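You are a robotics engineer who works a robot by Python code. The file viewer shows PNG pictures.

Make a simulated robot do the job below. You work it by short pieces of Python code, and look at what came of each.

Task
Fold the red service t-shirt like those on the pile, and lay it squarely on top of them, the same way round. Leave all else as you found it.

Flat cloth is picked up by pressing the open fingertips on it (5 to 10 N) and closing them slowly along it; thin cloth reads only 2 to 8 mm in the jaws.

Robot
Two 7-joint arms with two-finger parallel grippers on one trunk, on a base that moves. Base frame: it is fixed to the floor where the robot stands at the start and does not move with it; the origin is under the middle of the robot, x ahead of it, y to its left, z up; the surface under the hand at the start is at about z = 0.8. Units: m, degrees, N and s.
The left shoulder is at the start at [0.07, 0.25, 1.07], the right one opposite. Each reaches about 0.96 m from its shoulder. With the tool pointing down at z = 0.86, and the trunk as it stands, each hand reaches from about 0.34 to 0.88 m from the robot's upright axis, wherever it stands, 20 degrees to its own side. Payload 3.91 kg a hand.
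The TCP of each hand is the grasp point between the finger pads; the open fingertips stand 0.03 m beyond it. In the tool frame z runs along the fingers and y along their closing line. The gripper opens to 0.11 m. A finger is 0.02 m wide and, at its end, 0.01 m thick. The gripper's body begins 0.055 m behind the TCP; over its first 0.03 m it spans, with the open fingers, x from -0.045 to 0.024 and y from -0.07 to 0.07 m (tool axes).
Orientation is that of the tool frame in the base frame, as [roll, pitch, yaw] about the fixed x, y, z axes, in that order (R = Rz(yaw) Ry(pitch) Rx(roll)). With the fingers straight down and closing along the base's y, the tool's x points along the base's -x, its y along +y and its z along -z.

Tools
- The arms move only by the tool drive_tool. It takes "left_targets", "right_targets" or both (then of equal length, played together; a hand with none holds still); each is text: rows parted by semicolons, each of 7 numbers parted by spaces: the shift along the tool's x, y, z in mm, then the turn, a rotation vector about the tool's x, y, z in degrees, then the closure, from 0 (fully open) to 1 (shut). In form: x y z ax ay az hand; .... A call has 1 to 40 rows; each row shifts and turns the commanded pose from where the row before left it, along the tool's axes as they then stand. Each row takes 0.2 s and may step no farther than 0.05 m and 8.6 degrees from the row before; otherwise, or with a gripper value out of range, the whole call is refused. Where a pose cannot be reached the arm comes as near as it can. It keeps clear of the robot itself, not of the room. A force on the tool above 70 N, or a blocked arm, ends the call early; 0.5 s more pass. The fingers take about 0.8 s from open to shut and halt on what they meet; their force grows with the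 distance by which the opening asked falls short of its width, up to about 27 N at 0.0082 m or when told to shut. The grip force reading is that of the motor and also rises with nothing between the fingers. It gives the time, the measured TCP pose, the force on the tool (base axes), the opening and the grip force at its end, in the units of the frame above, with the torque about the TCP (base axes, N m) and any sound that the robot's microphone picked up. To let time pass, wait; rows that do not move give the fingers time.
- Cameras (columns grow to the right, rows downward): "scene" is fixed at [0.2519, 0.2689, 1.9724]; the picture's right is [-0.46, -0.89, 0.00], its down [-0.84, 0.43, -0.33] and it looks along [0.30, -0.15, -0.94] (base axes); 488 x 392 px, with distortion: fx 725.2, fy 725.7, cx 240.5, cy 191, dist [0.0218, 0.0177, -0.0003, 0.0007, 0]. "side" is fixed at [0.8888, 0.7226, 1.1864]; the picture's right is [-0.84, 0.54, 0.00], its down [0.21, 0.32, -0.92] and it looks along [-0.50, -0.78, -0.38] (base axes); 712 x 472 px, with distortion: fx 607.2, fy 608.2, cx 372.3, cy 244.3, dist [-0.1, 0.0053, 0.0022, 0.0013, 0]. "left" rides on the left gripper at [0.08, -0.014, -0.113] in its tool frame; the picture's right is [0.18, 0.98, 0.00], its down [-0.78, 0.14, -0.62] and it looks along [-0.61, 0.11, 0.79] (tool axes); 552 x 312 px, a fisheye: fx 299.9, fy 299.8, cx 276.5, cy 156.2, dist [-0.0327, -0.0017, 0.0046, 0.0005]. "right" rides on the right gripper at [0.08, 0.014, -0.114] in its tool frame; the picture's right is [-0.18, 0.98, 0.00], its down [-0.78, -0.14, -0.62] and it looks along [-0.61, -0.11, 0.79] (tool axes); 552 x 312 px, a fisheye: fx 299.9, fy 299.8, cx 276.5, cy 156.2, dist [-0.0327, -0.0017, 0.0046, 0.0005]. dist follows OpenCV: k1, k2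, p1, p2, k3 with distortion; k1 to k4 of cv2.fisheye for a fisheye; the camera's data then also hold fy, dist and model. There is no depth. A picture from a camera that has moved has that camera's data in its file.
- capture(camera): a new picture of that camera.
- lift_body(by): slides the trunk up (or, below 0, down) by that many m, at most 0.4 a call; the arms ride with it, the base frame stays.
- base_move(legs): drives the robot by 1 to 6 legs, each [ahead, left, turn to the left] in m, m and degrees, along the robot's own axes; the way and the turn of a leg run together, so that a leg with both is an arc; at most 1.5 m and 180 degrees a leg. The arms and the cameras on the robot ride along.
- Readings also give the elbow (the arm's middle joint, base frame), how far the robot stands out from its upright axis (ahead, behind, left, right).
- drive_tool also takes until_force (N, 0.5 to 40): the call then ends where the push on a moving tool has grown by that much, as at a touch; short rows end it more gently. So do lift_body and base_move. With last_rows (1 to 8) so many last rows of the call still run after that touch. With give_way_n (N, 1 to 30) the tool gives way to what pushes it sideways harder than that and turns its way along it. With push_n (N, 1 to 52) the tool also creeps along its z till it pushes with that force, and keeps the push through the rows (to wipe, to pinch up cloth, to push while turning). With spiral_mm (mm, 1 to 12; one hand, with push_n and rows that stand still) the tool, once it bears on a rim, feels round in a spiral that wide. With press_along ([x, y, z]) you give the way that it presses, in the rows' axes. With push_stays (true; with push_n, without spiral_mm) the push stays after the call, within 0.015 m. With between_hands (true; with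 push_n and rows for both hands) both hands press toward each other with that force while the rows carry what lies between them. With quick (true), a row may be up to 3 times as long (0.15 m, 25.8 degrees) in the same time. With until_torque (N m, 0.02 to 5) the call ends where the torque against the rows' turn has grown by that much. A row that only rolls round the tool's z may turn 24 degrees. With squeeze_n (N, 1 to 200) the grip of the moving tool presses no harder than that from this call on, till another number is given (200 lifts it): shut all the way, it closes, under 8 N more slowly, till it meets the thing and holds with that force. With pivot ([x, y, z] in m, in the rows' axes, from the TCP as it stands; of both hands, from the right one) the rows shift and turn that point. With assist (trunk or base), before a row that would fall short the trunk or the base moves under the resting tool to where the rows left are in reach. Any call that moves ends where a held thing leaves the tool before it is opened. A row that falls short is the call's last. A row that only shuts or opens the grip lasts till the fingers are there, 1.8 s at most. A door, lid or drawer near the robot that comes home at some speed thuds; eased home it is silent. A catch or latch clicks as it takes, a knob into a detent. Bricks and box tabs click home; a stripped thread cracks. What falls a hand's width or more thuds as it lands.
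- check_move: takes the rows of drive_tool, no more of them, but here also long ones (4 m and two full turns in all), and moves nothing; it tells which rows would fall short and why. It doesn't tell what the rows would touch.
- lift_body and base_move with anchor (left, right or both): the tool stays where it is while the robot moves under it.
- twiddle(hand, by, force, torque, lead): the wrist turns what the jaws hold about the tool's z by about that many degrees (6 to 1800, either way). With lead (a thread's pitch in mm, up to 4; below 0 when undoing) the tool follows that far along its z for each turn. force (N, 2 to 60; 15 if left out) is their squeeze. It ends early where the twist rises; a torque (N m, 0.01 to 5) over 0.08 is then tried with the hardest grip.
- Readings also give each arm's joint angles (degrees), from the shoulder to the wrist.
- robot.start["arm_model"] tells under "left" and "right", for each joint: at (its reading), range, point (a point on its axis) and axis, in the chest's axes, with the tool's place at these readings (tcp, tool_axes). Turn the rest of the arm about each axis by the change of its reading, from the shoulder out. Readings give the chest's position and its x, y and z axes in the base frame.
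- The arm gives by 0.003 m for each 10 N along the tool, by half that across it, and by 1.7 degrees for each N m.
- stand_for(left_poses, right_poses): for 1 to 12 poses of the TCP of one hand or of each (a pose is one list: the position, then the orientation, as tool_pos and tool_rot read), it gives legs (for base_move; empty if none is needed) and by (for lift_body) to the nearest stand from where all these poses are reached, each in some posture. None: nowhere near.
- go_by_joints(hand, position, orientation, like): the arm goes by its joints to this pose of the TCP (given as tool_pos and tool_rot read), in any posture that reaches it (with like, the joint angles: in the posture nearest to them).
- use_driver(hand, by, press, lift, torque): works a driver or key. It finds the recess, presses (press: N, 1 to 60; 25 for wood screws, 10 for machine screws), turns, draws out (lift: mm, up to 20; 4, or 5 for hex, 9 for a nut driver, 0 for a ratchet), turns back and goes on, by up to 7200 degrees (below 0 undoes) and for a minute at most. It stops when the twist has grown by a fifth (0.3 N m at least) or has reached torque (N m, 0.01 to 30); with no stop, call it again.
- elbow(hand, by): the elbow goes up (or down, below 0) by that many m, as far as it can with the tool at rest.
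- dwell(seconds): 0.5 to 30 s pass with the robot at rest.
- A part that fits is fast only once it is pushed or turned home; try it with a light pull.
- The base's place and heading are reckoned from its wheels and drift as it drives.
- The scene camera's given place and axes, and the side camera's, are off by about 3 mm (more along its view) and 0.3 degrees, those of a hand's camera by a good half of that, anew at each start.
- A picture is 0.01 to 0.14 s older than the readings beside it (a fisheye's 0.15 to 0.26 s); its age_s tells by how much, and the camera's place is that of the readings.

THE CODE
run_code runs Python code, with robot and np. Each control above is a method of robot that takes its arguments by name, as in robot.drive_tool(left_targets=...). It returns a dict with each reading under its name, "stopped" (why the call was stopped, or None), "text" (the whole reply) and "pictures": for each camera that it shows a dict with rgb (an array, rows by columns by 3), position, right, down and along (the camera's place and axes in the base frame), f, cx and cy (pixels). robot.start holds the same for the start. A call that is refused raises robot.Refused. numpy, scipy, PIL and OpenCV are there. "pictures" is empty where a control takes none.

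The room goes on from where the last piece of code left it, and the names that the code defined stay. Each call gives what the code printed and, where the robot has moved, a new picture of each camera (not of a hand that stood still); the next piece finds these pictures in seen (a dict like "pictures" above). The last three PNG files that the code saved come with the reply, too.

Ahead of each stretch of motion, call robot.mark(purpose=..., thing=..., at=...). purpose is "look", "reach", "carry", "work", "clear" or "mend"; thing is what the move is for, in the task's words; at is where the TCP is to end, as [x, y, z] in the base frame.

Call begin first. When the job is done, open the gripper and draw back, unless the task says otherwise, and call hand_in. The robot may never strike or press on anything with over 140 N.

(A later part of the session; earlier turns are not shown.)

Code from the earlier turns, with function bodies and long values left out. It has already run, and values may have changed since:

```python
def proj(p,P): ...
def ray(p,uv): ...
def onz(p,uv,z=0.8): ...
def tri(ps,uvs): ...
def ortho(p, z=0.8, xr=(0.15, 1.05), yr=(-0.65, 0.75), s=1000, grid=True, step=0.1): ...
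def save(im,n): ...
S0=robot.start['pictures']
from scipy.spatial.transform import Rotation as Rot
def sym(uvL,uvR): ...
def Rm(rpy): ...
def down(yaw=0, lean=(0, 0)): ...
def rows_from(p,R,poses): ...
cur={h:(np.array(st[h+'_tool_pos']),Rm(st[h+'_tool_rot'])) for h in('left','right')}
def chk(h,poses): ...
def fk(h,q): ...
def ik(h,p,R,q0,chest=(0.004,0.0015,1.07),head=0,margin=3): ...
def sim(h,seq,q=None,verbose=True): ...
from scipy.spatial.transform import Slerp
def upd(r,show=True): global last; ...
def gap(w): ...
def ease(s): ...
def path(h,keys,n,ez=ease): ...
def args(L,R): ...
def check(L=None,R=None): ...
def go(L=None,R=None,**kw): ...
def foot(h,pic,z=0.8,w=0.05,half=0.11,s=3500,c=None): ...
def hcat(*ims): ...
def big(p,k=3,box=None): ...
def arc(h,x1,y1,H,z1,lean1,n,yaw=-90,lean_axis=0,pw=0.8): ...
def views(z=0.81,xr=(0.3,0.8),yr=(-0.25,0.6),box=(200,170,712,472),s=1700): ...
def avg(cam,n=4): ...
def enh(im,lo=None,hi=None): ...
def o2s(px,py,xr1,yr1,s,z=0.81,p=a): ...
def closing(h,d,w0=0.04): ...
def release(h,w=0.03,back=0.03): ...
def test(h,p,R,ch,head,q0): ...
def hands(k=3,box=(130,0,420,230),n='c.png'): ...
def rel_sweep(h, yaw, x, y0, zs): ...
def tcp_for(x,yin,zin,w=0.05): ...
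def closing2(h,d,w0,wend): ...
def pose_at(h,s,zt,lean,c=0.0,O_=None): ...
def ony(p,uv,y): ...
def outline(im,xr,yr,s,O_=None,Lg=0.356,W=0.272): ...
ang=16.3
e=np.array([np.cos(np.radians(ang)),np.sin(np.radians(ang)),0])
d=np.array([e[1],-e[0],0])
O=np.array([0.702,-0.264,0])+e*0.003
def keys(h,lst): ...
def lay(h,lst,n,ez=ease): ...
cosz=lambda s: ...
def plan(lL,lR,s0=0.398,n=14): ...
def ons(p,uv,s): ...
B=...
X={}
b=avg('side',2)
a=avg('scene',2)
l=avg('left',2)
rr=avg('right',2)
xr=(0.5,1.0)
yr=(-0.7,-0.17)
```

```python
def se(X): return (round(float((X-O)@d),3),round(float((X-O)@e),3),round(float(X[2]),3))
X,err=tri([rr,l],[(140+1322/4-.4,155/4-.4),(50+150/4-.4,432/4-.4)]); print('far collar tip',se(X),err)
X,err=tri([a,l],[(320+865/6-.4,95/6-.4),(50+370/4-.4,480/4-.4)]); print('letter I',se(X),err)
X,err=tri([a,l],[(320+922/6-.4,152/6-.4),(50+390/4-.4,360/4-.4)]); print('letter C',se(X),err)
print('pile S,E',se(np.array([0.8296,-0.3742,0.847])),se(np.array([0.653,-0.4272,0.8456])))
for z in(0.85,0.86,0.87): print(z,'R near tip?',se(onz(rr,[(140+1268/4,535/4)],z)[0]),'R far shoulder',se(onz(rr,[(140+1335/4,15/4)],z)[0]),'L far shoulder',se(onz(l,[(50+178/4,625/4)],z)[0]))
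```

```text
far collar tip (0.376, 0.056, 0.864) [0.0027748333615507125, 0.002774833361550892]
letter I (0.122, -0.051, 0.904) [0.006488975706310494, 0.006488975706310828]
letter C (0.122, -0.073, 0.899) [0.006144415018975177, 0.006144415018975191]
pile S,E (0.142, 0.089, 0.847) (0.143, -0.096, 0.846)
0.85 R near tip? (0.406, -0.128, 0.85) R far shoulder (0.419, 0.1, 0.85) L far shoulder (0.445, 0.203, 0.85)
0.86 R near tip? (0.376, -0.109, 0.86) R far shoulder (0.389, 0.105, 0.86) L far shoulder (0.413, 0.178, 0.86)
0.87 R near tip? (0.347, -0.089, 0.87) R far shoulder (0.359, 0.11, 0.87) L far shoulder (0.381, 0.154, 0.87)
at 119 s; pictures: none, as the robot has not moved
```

```python
X={h:lay(h,[(1,0.017,0.866,38)],5) for h in('left','right')}
if check(X['left'],X['right']): r=go(X['left'],X['right'])
b=avg('side',2);a=avg('scene',2);l=avg('left',2);rr=avg('right',2)
save(big(b,5,(0,90,260,290)),'b.png')
save(hcat(big(rr,2,(140,0,500,215)),big(l,2,(50,0,400,215))),'a.png')
save(outline(ortho(a,0.862,xr,yr,1400,step=0.05),xr,yr,1400),'d.png')
```

```text
check: every row is in reach
stopped: None t 120.7
  left [0.6144, -0.2894, 0.8921] [-141.0, -0.2, -163.6] F [2.1, -3.4, 7.5] w 0.0086 g 24.4 q [60.7, 41.6, -98.7, 118.5, 48.4, -38.7, 102.8]
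  right [0.7944, -0.2357, 0.8896] [141.4, -0.3, 16.2] F [-0.1, -1.7, 3.6] w 0.0088 g 13.4 q [74.9, -18.5, -113.4, 45.3, -111.2, 97.6, 54.3]
at 121 s; pictures: scene, right, left, side, b.png, a.png, d.png
```

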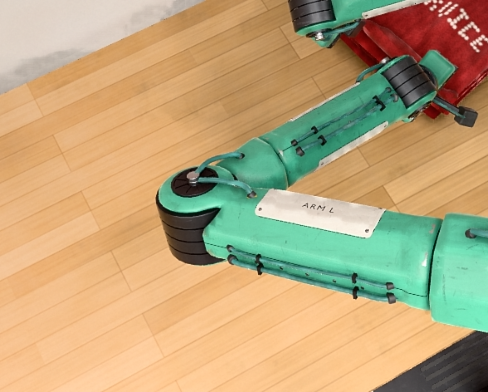

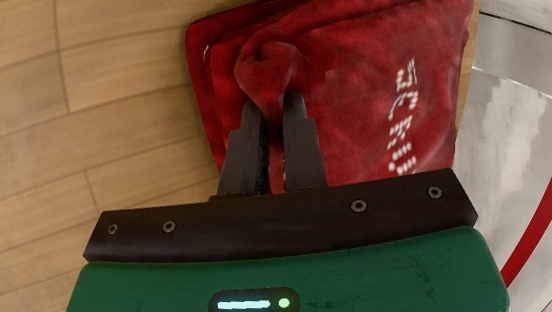

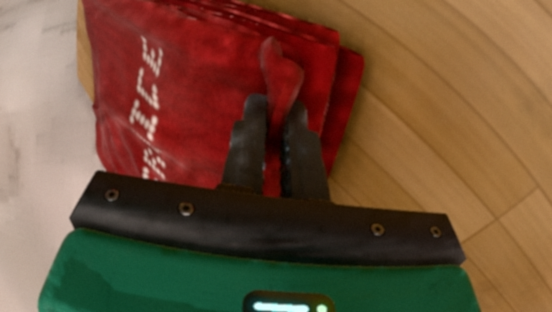

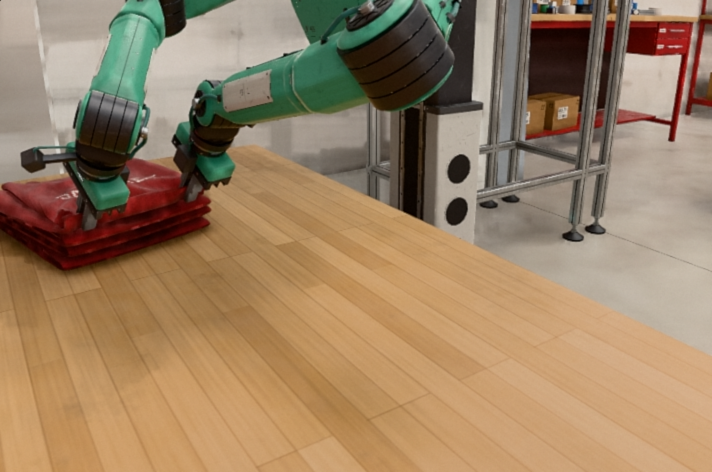

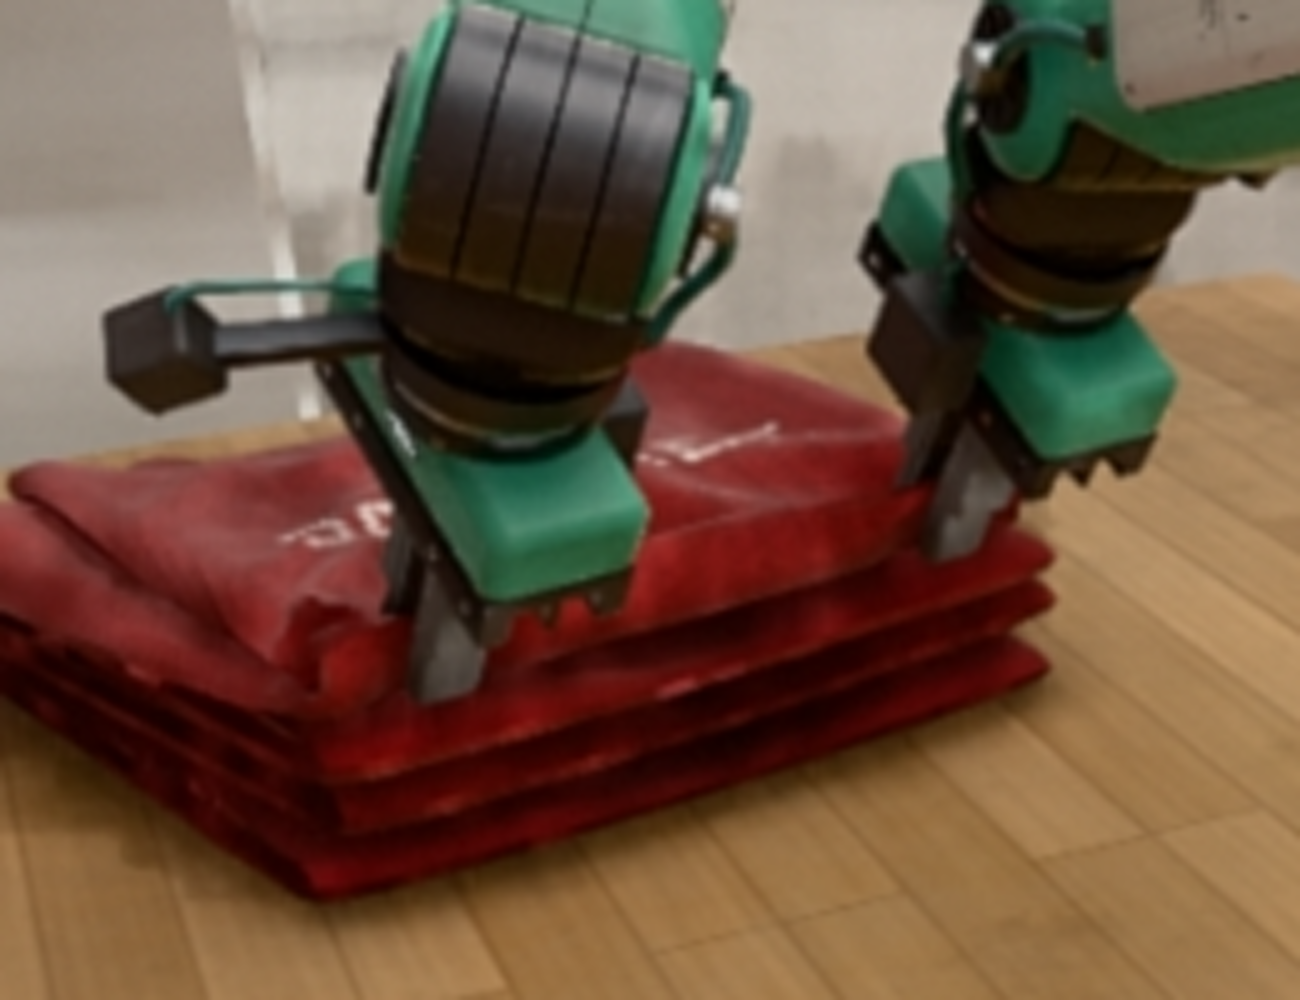

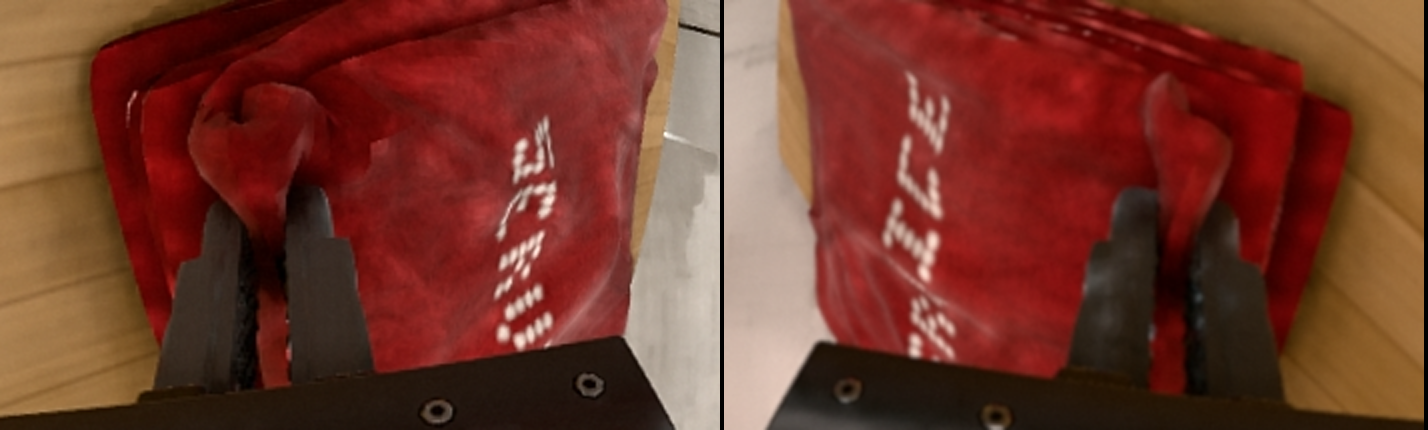

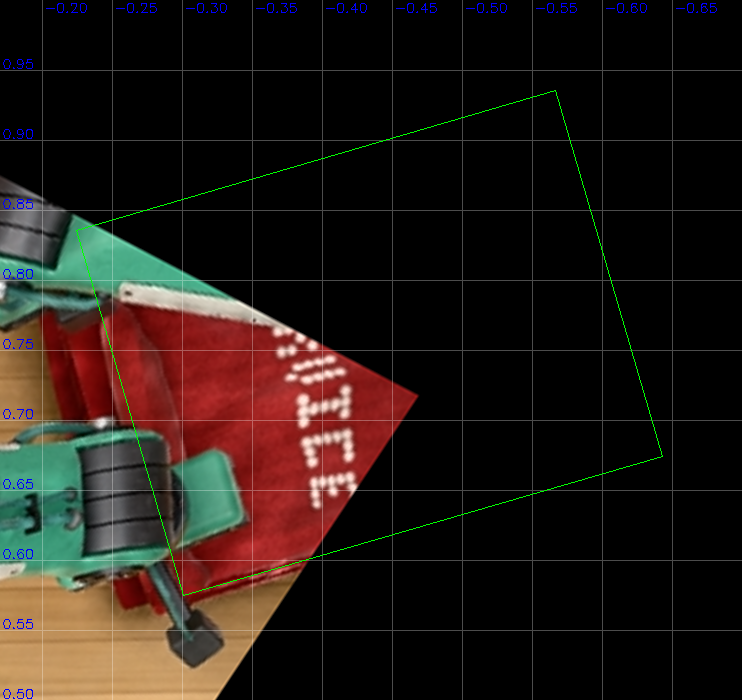

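```python
X={h:lay(h,[(1,0.008,0.8725 if h=='left' else 0.870,38)],3,lambda s:s) for h in('left','right')}
if check(X['left'],X['right']): r=go(X['left'],X['right'])
robot.mark(purpose='clear',thing='folded red t-shirt on the pile',at=[0.60,-0.24,0.96])
def release2(h,w=0.035):
    p,R=cur[h]; y=R.apply([0,1,0]); y=y*np.sign(y[2]); z=R.apply([0,0,1])
    p1=p+y*(w/2-0.004)*0.75
    R2=Rot.from_euler('z',ang,degrees=True)*down(-179.9 if h=='right' else 0,(0,-22))
    p2=p1-z*0.04
    out=[(p+(p1-p)*0.5,R,gap(w)),(p1,R,gap(w)),(p1,R,gap(w)),(p1-z*0.008,R,gap(w)),(p1-z*0.022,R,gap(w))]
    Q=Slerp([0,1],Rot.concatenate([R,R2]))
    for u in(0.0,0.3,0.65,1.0): out.append((p2+np.array([0,0,0.04])*u,Q(u),gap(w)))
    return out
L=release2('left');R=release2('right')
if check(L,R): r=go(L,R)
b=avg('side',2);a=avg('scene',2);l=avg('left',2);rr=avg('right',2)
save(big(b,5,(0,90,260,290)),'b.png')
save(hcat(big(rr,2,(140,0,552,230)),big(l,2,(0,0,400,230))),'a.png')
```

```text
check: every row is in reach
stopped: None t 121.7
  left [0.6119, -0.2793, 0.8956] [-142.3, 0.2, -163.7] F [1.0, -2.7, 4.6] w 0.0084 g 24.2 q [61.4, 42.8, -98.9, 119.7, 48.9, -40.0, 102.3]
  right [0.7922, -0.2262, 0.8934] [142.1, 0.3, 16.7] F [-0.4, -1.2, 2.1] w 0.0084 g 11.5 q [75.0, -19.4, -112.9, 44.4, -110.7, 97.8, 53.4]
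check: every row is in reach
stopped: None t 124.8
  left [0.6081, -0.2669, 0.9704] [-158.8, -0.2, -163.6] F [0.4, 0.3, -0.1] w 0.0354 g 0.0 q [75.9, 38.9, -99.1, 125.3, 64.7, -61.5, 106.0]
  right [0.7877, -0.2119, 0.9714] [158.4, 0.1, 16.5] F [0.0, 0.2, 0.7] w 0.0344 g 0.1 q [82.1, -10.0, -101.5, 60.5, -104.1, 95.4, 56.6]
at 125 s; pictures: scene, right, left, side, b.png, a.png
```

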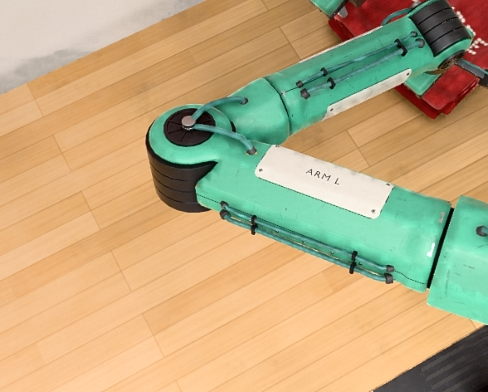

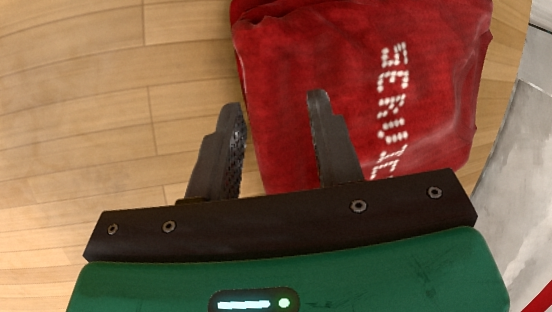

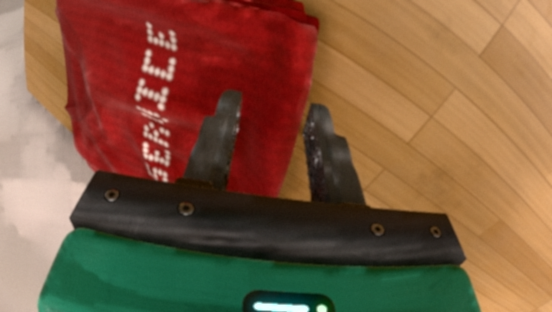

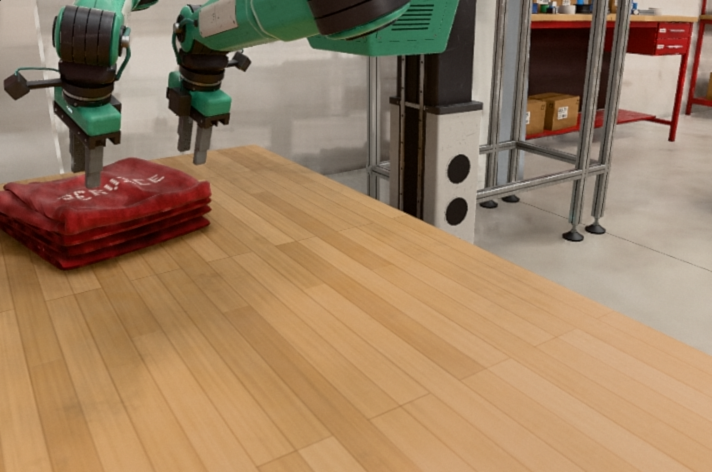

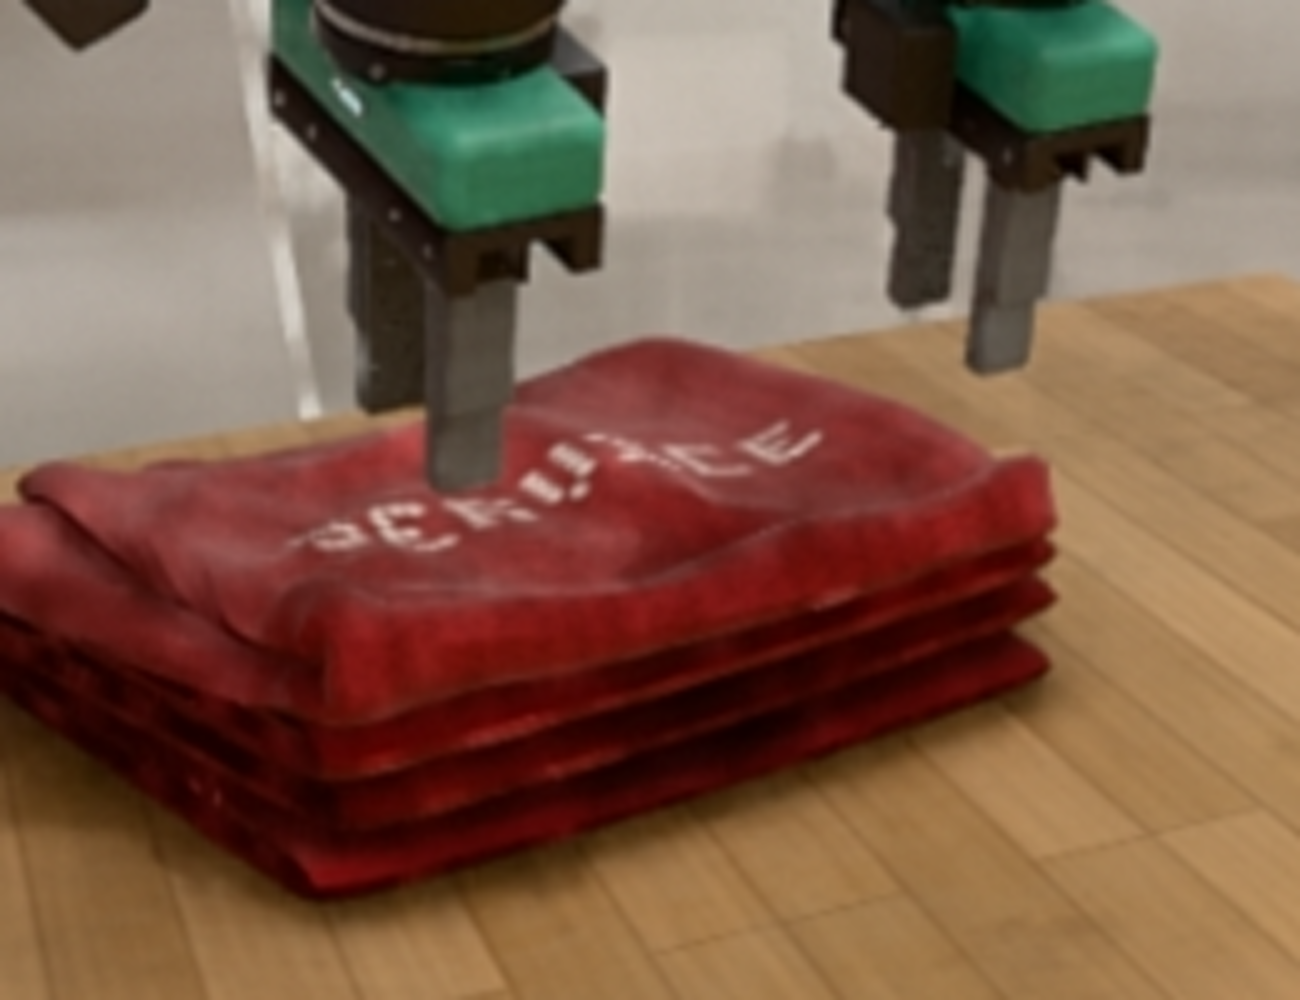

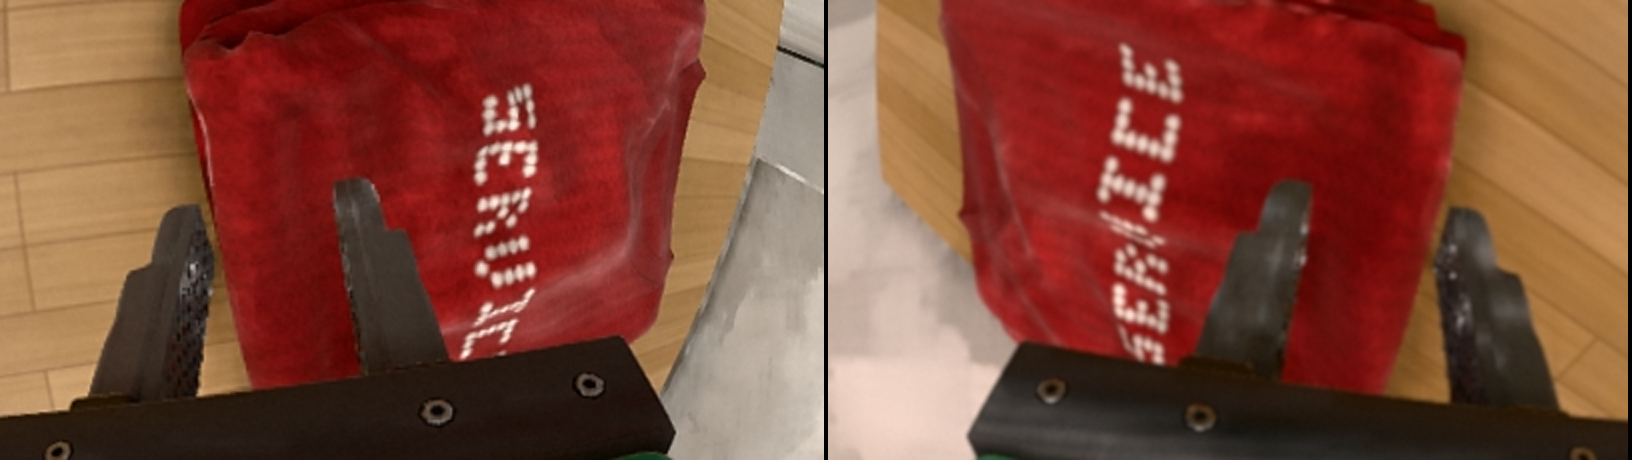

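```python
robot.mark(purpose='clear',thing='hands away from the pile',at=[0.57,-0.16,1.15])
L=path('left',[(1,[0.57,-0.16,1.15],down(5),0)],10)
R=path('right',[(1,[0.78,-0.22,1.15],down(-172,(0,-8)),0)],10)
if check(L,R): r=go(L,R)
b=avg('side',3);a=avg('scene',3);l=avg('left',3);rr=avg('right',3)
xr=(0.5,1.0);yr=(-0.7,-0.17)
save(hcat(outline(ortho(l,0.872,xr,yr,1400,step=0.05),xr,yr,1400),outline(ortho(rr,0.872,xr,yr,1400,step=0.05),xr,yr,1400)),'a.png')
save(np.vstack([big(S0['side'],5,(0,145,240,280)),big(b,5,(0,145,240,280))]),'b.png')
```

```text
check: every row is in reach
stopped: None t 127.2
  left [0.5698, -0.1578, 1.1496] [-179.6, 0.2, -174.8] F [0.4, 0.1, 0.0] w 0.11 g 0.1 q [100.8, 47.8, -91.6, 134.5, 99.3, -89.1, 90.9]
  right [0.7792, -0.2195, 1.1493] [172.1, 1.0, 7.8] F [0.3, -0.1, 0.4] w 0.11 g 0.2 q [92.8, -1.4, -86.0, 70.7, -91.3, 102.0, 64.8]
at 127 s; pictures: scene, right, left, side, a.png, b.png
```

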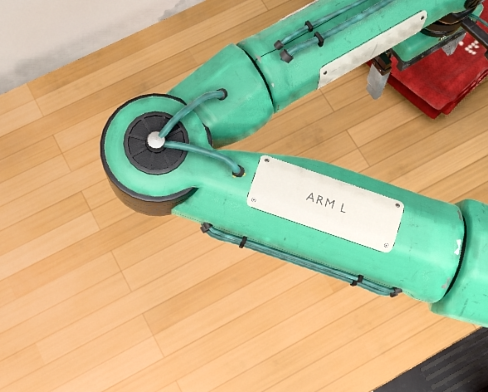

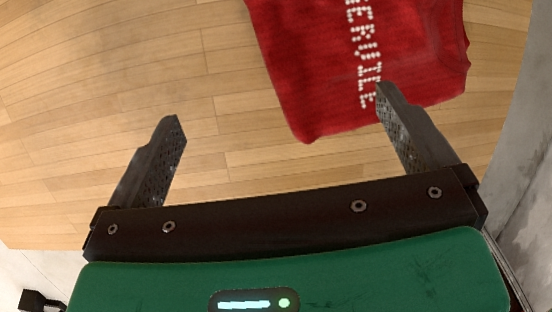

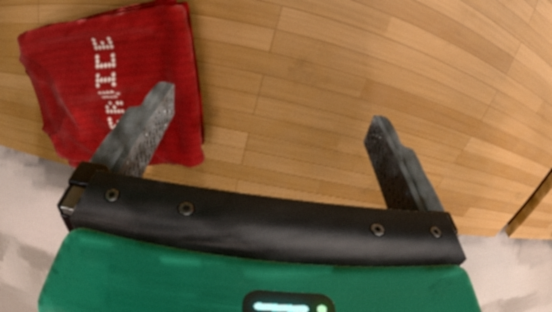

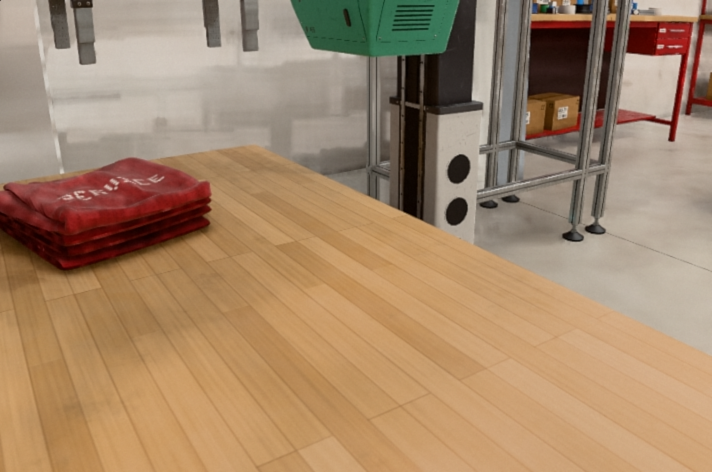

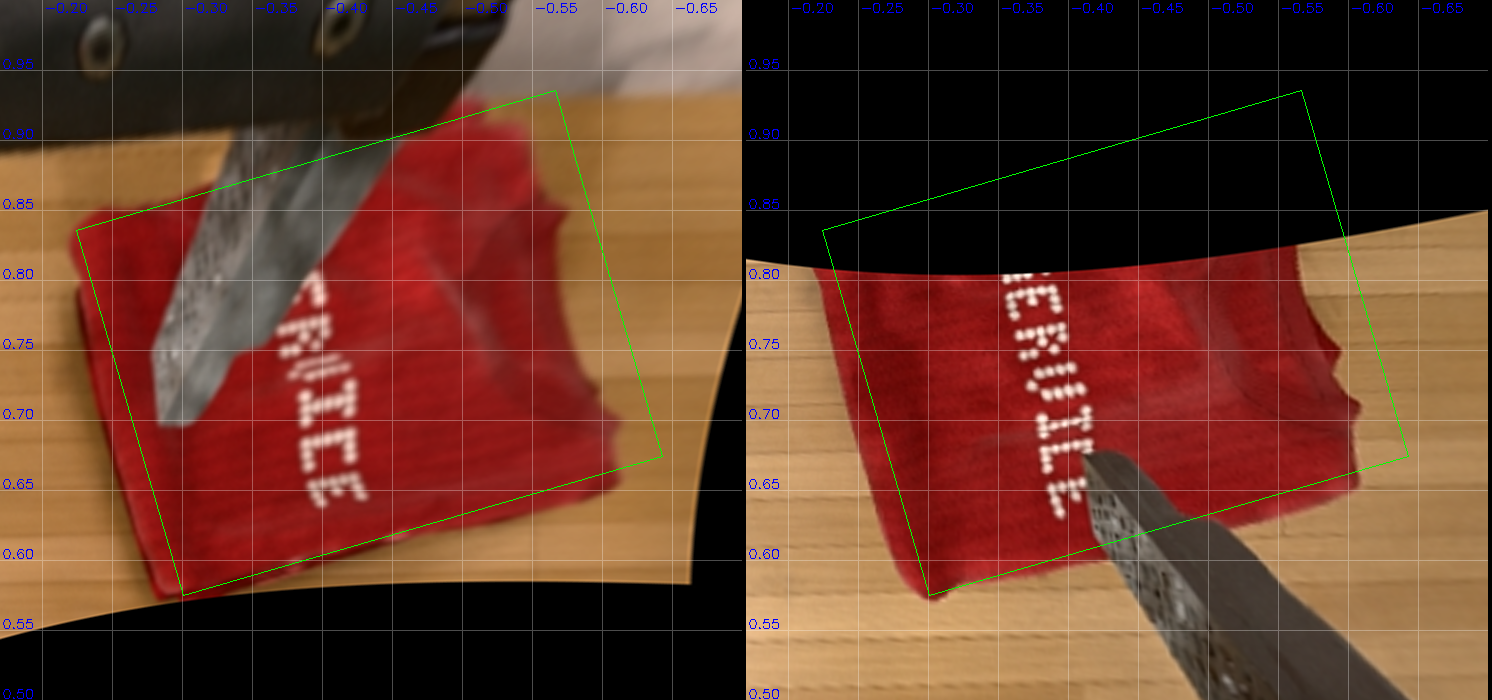

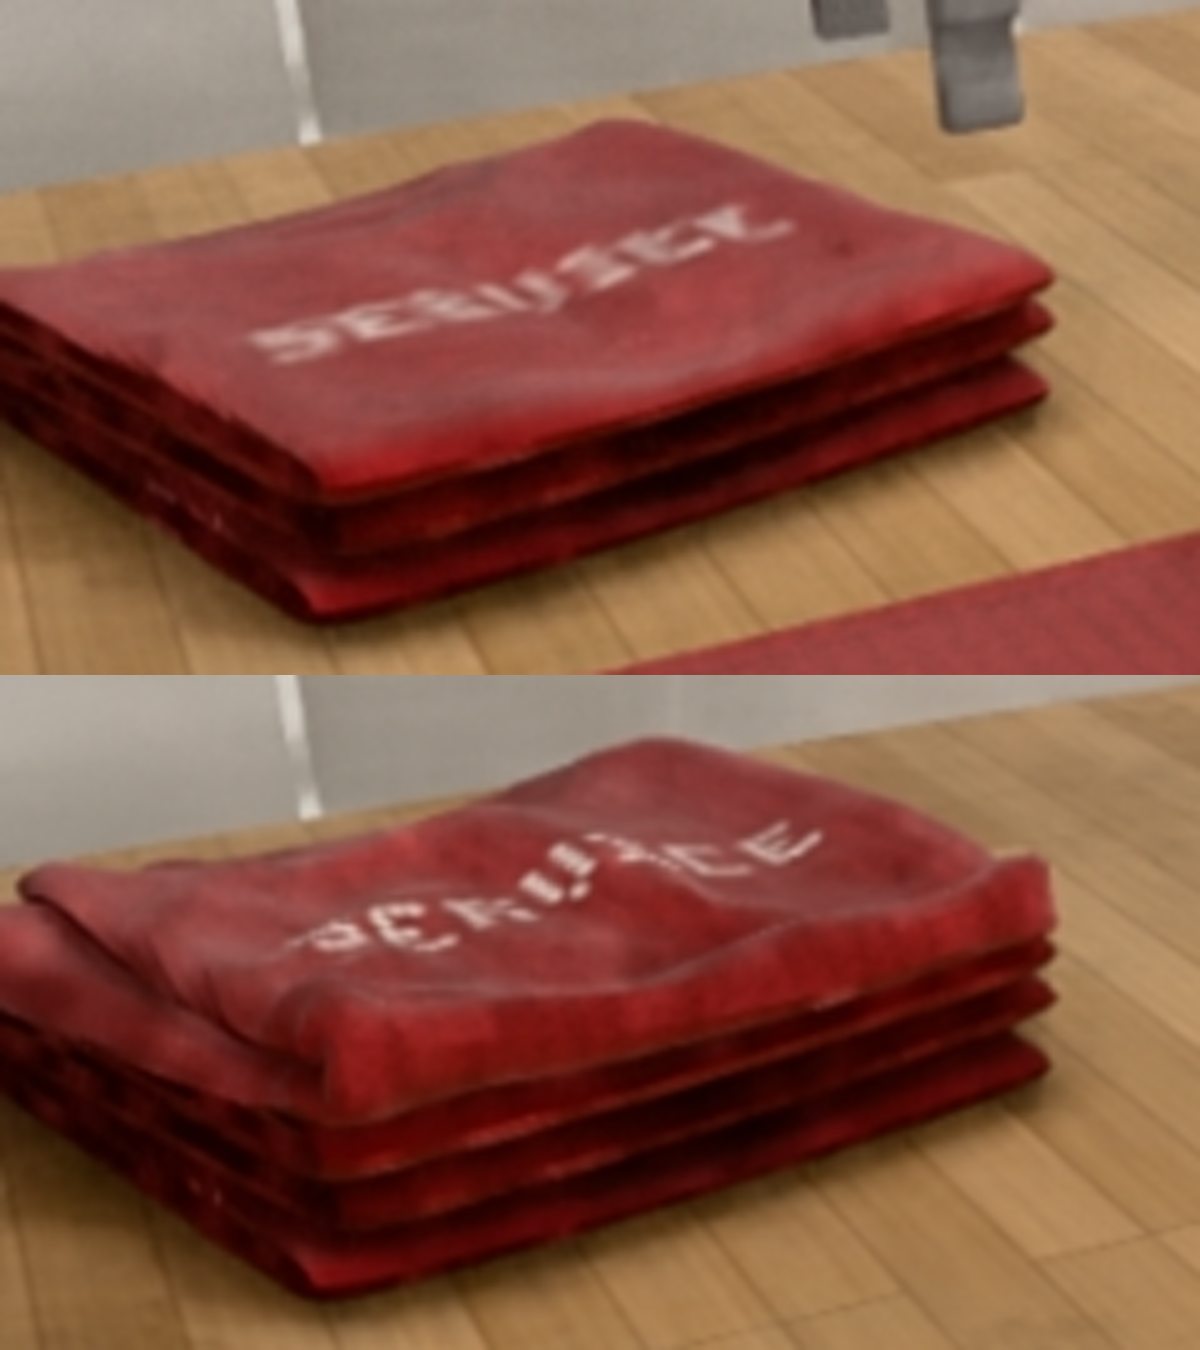

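```python
save(hcat(big(l,4,(0,0,220,185)),big(rr,4,(230,0,490,160))),'a.png')
for n,ps,uv in[('near shoulder',[l,rr,b],[(19,36),(464,91),(131,158)]),('near fold corner',[l,rr,b],[(184,4),(305,142),(208.5,183)]),('far fold corner',[l,b],[(203,160),(66,212)]),('near collar tip',[l,rr],[(20,60),(470,64)]),('far collar tip',[l,b],[(43,127),(32,182.5)]),('far shoulder',[l,b],[(57,153),(4,187)])]:
    X,err=tri(ps,uv); print(n,se(X),np.round(err,3))
```

```text
near shoulder (0.318, -0.149, 0.868) [0.003 0.002 0.005]
near fold corner (-0.009, -0.131, 0.876) [0.007 0.006 0.002]
far fold corner (-0.01, 0.122, 0.89) [0.005 0.005]
near collar tip (0.342, -0.099, 0.862) [0.001 0.001]
far collar tip (0.347, 0.052, 0.857) [0.004 0.004]
far shoulder (0.326, 0.111, 0.867) [0.004 0.004]
at 127 s; pictures: a.png
```

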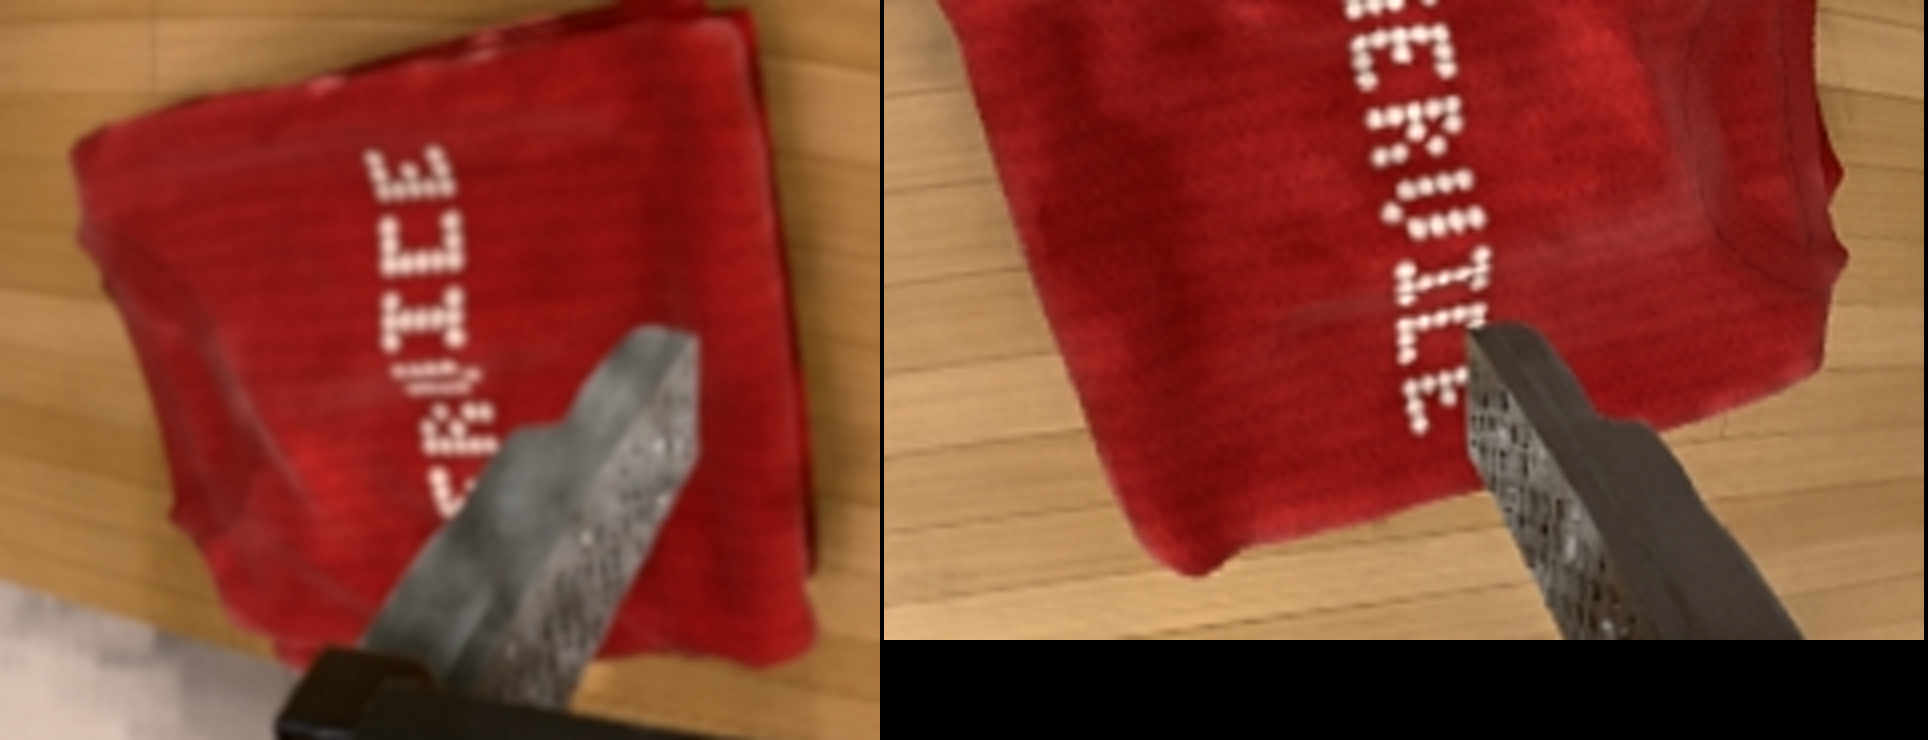

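Request:
hand_in()

```text
Handed in.
```

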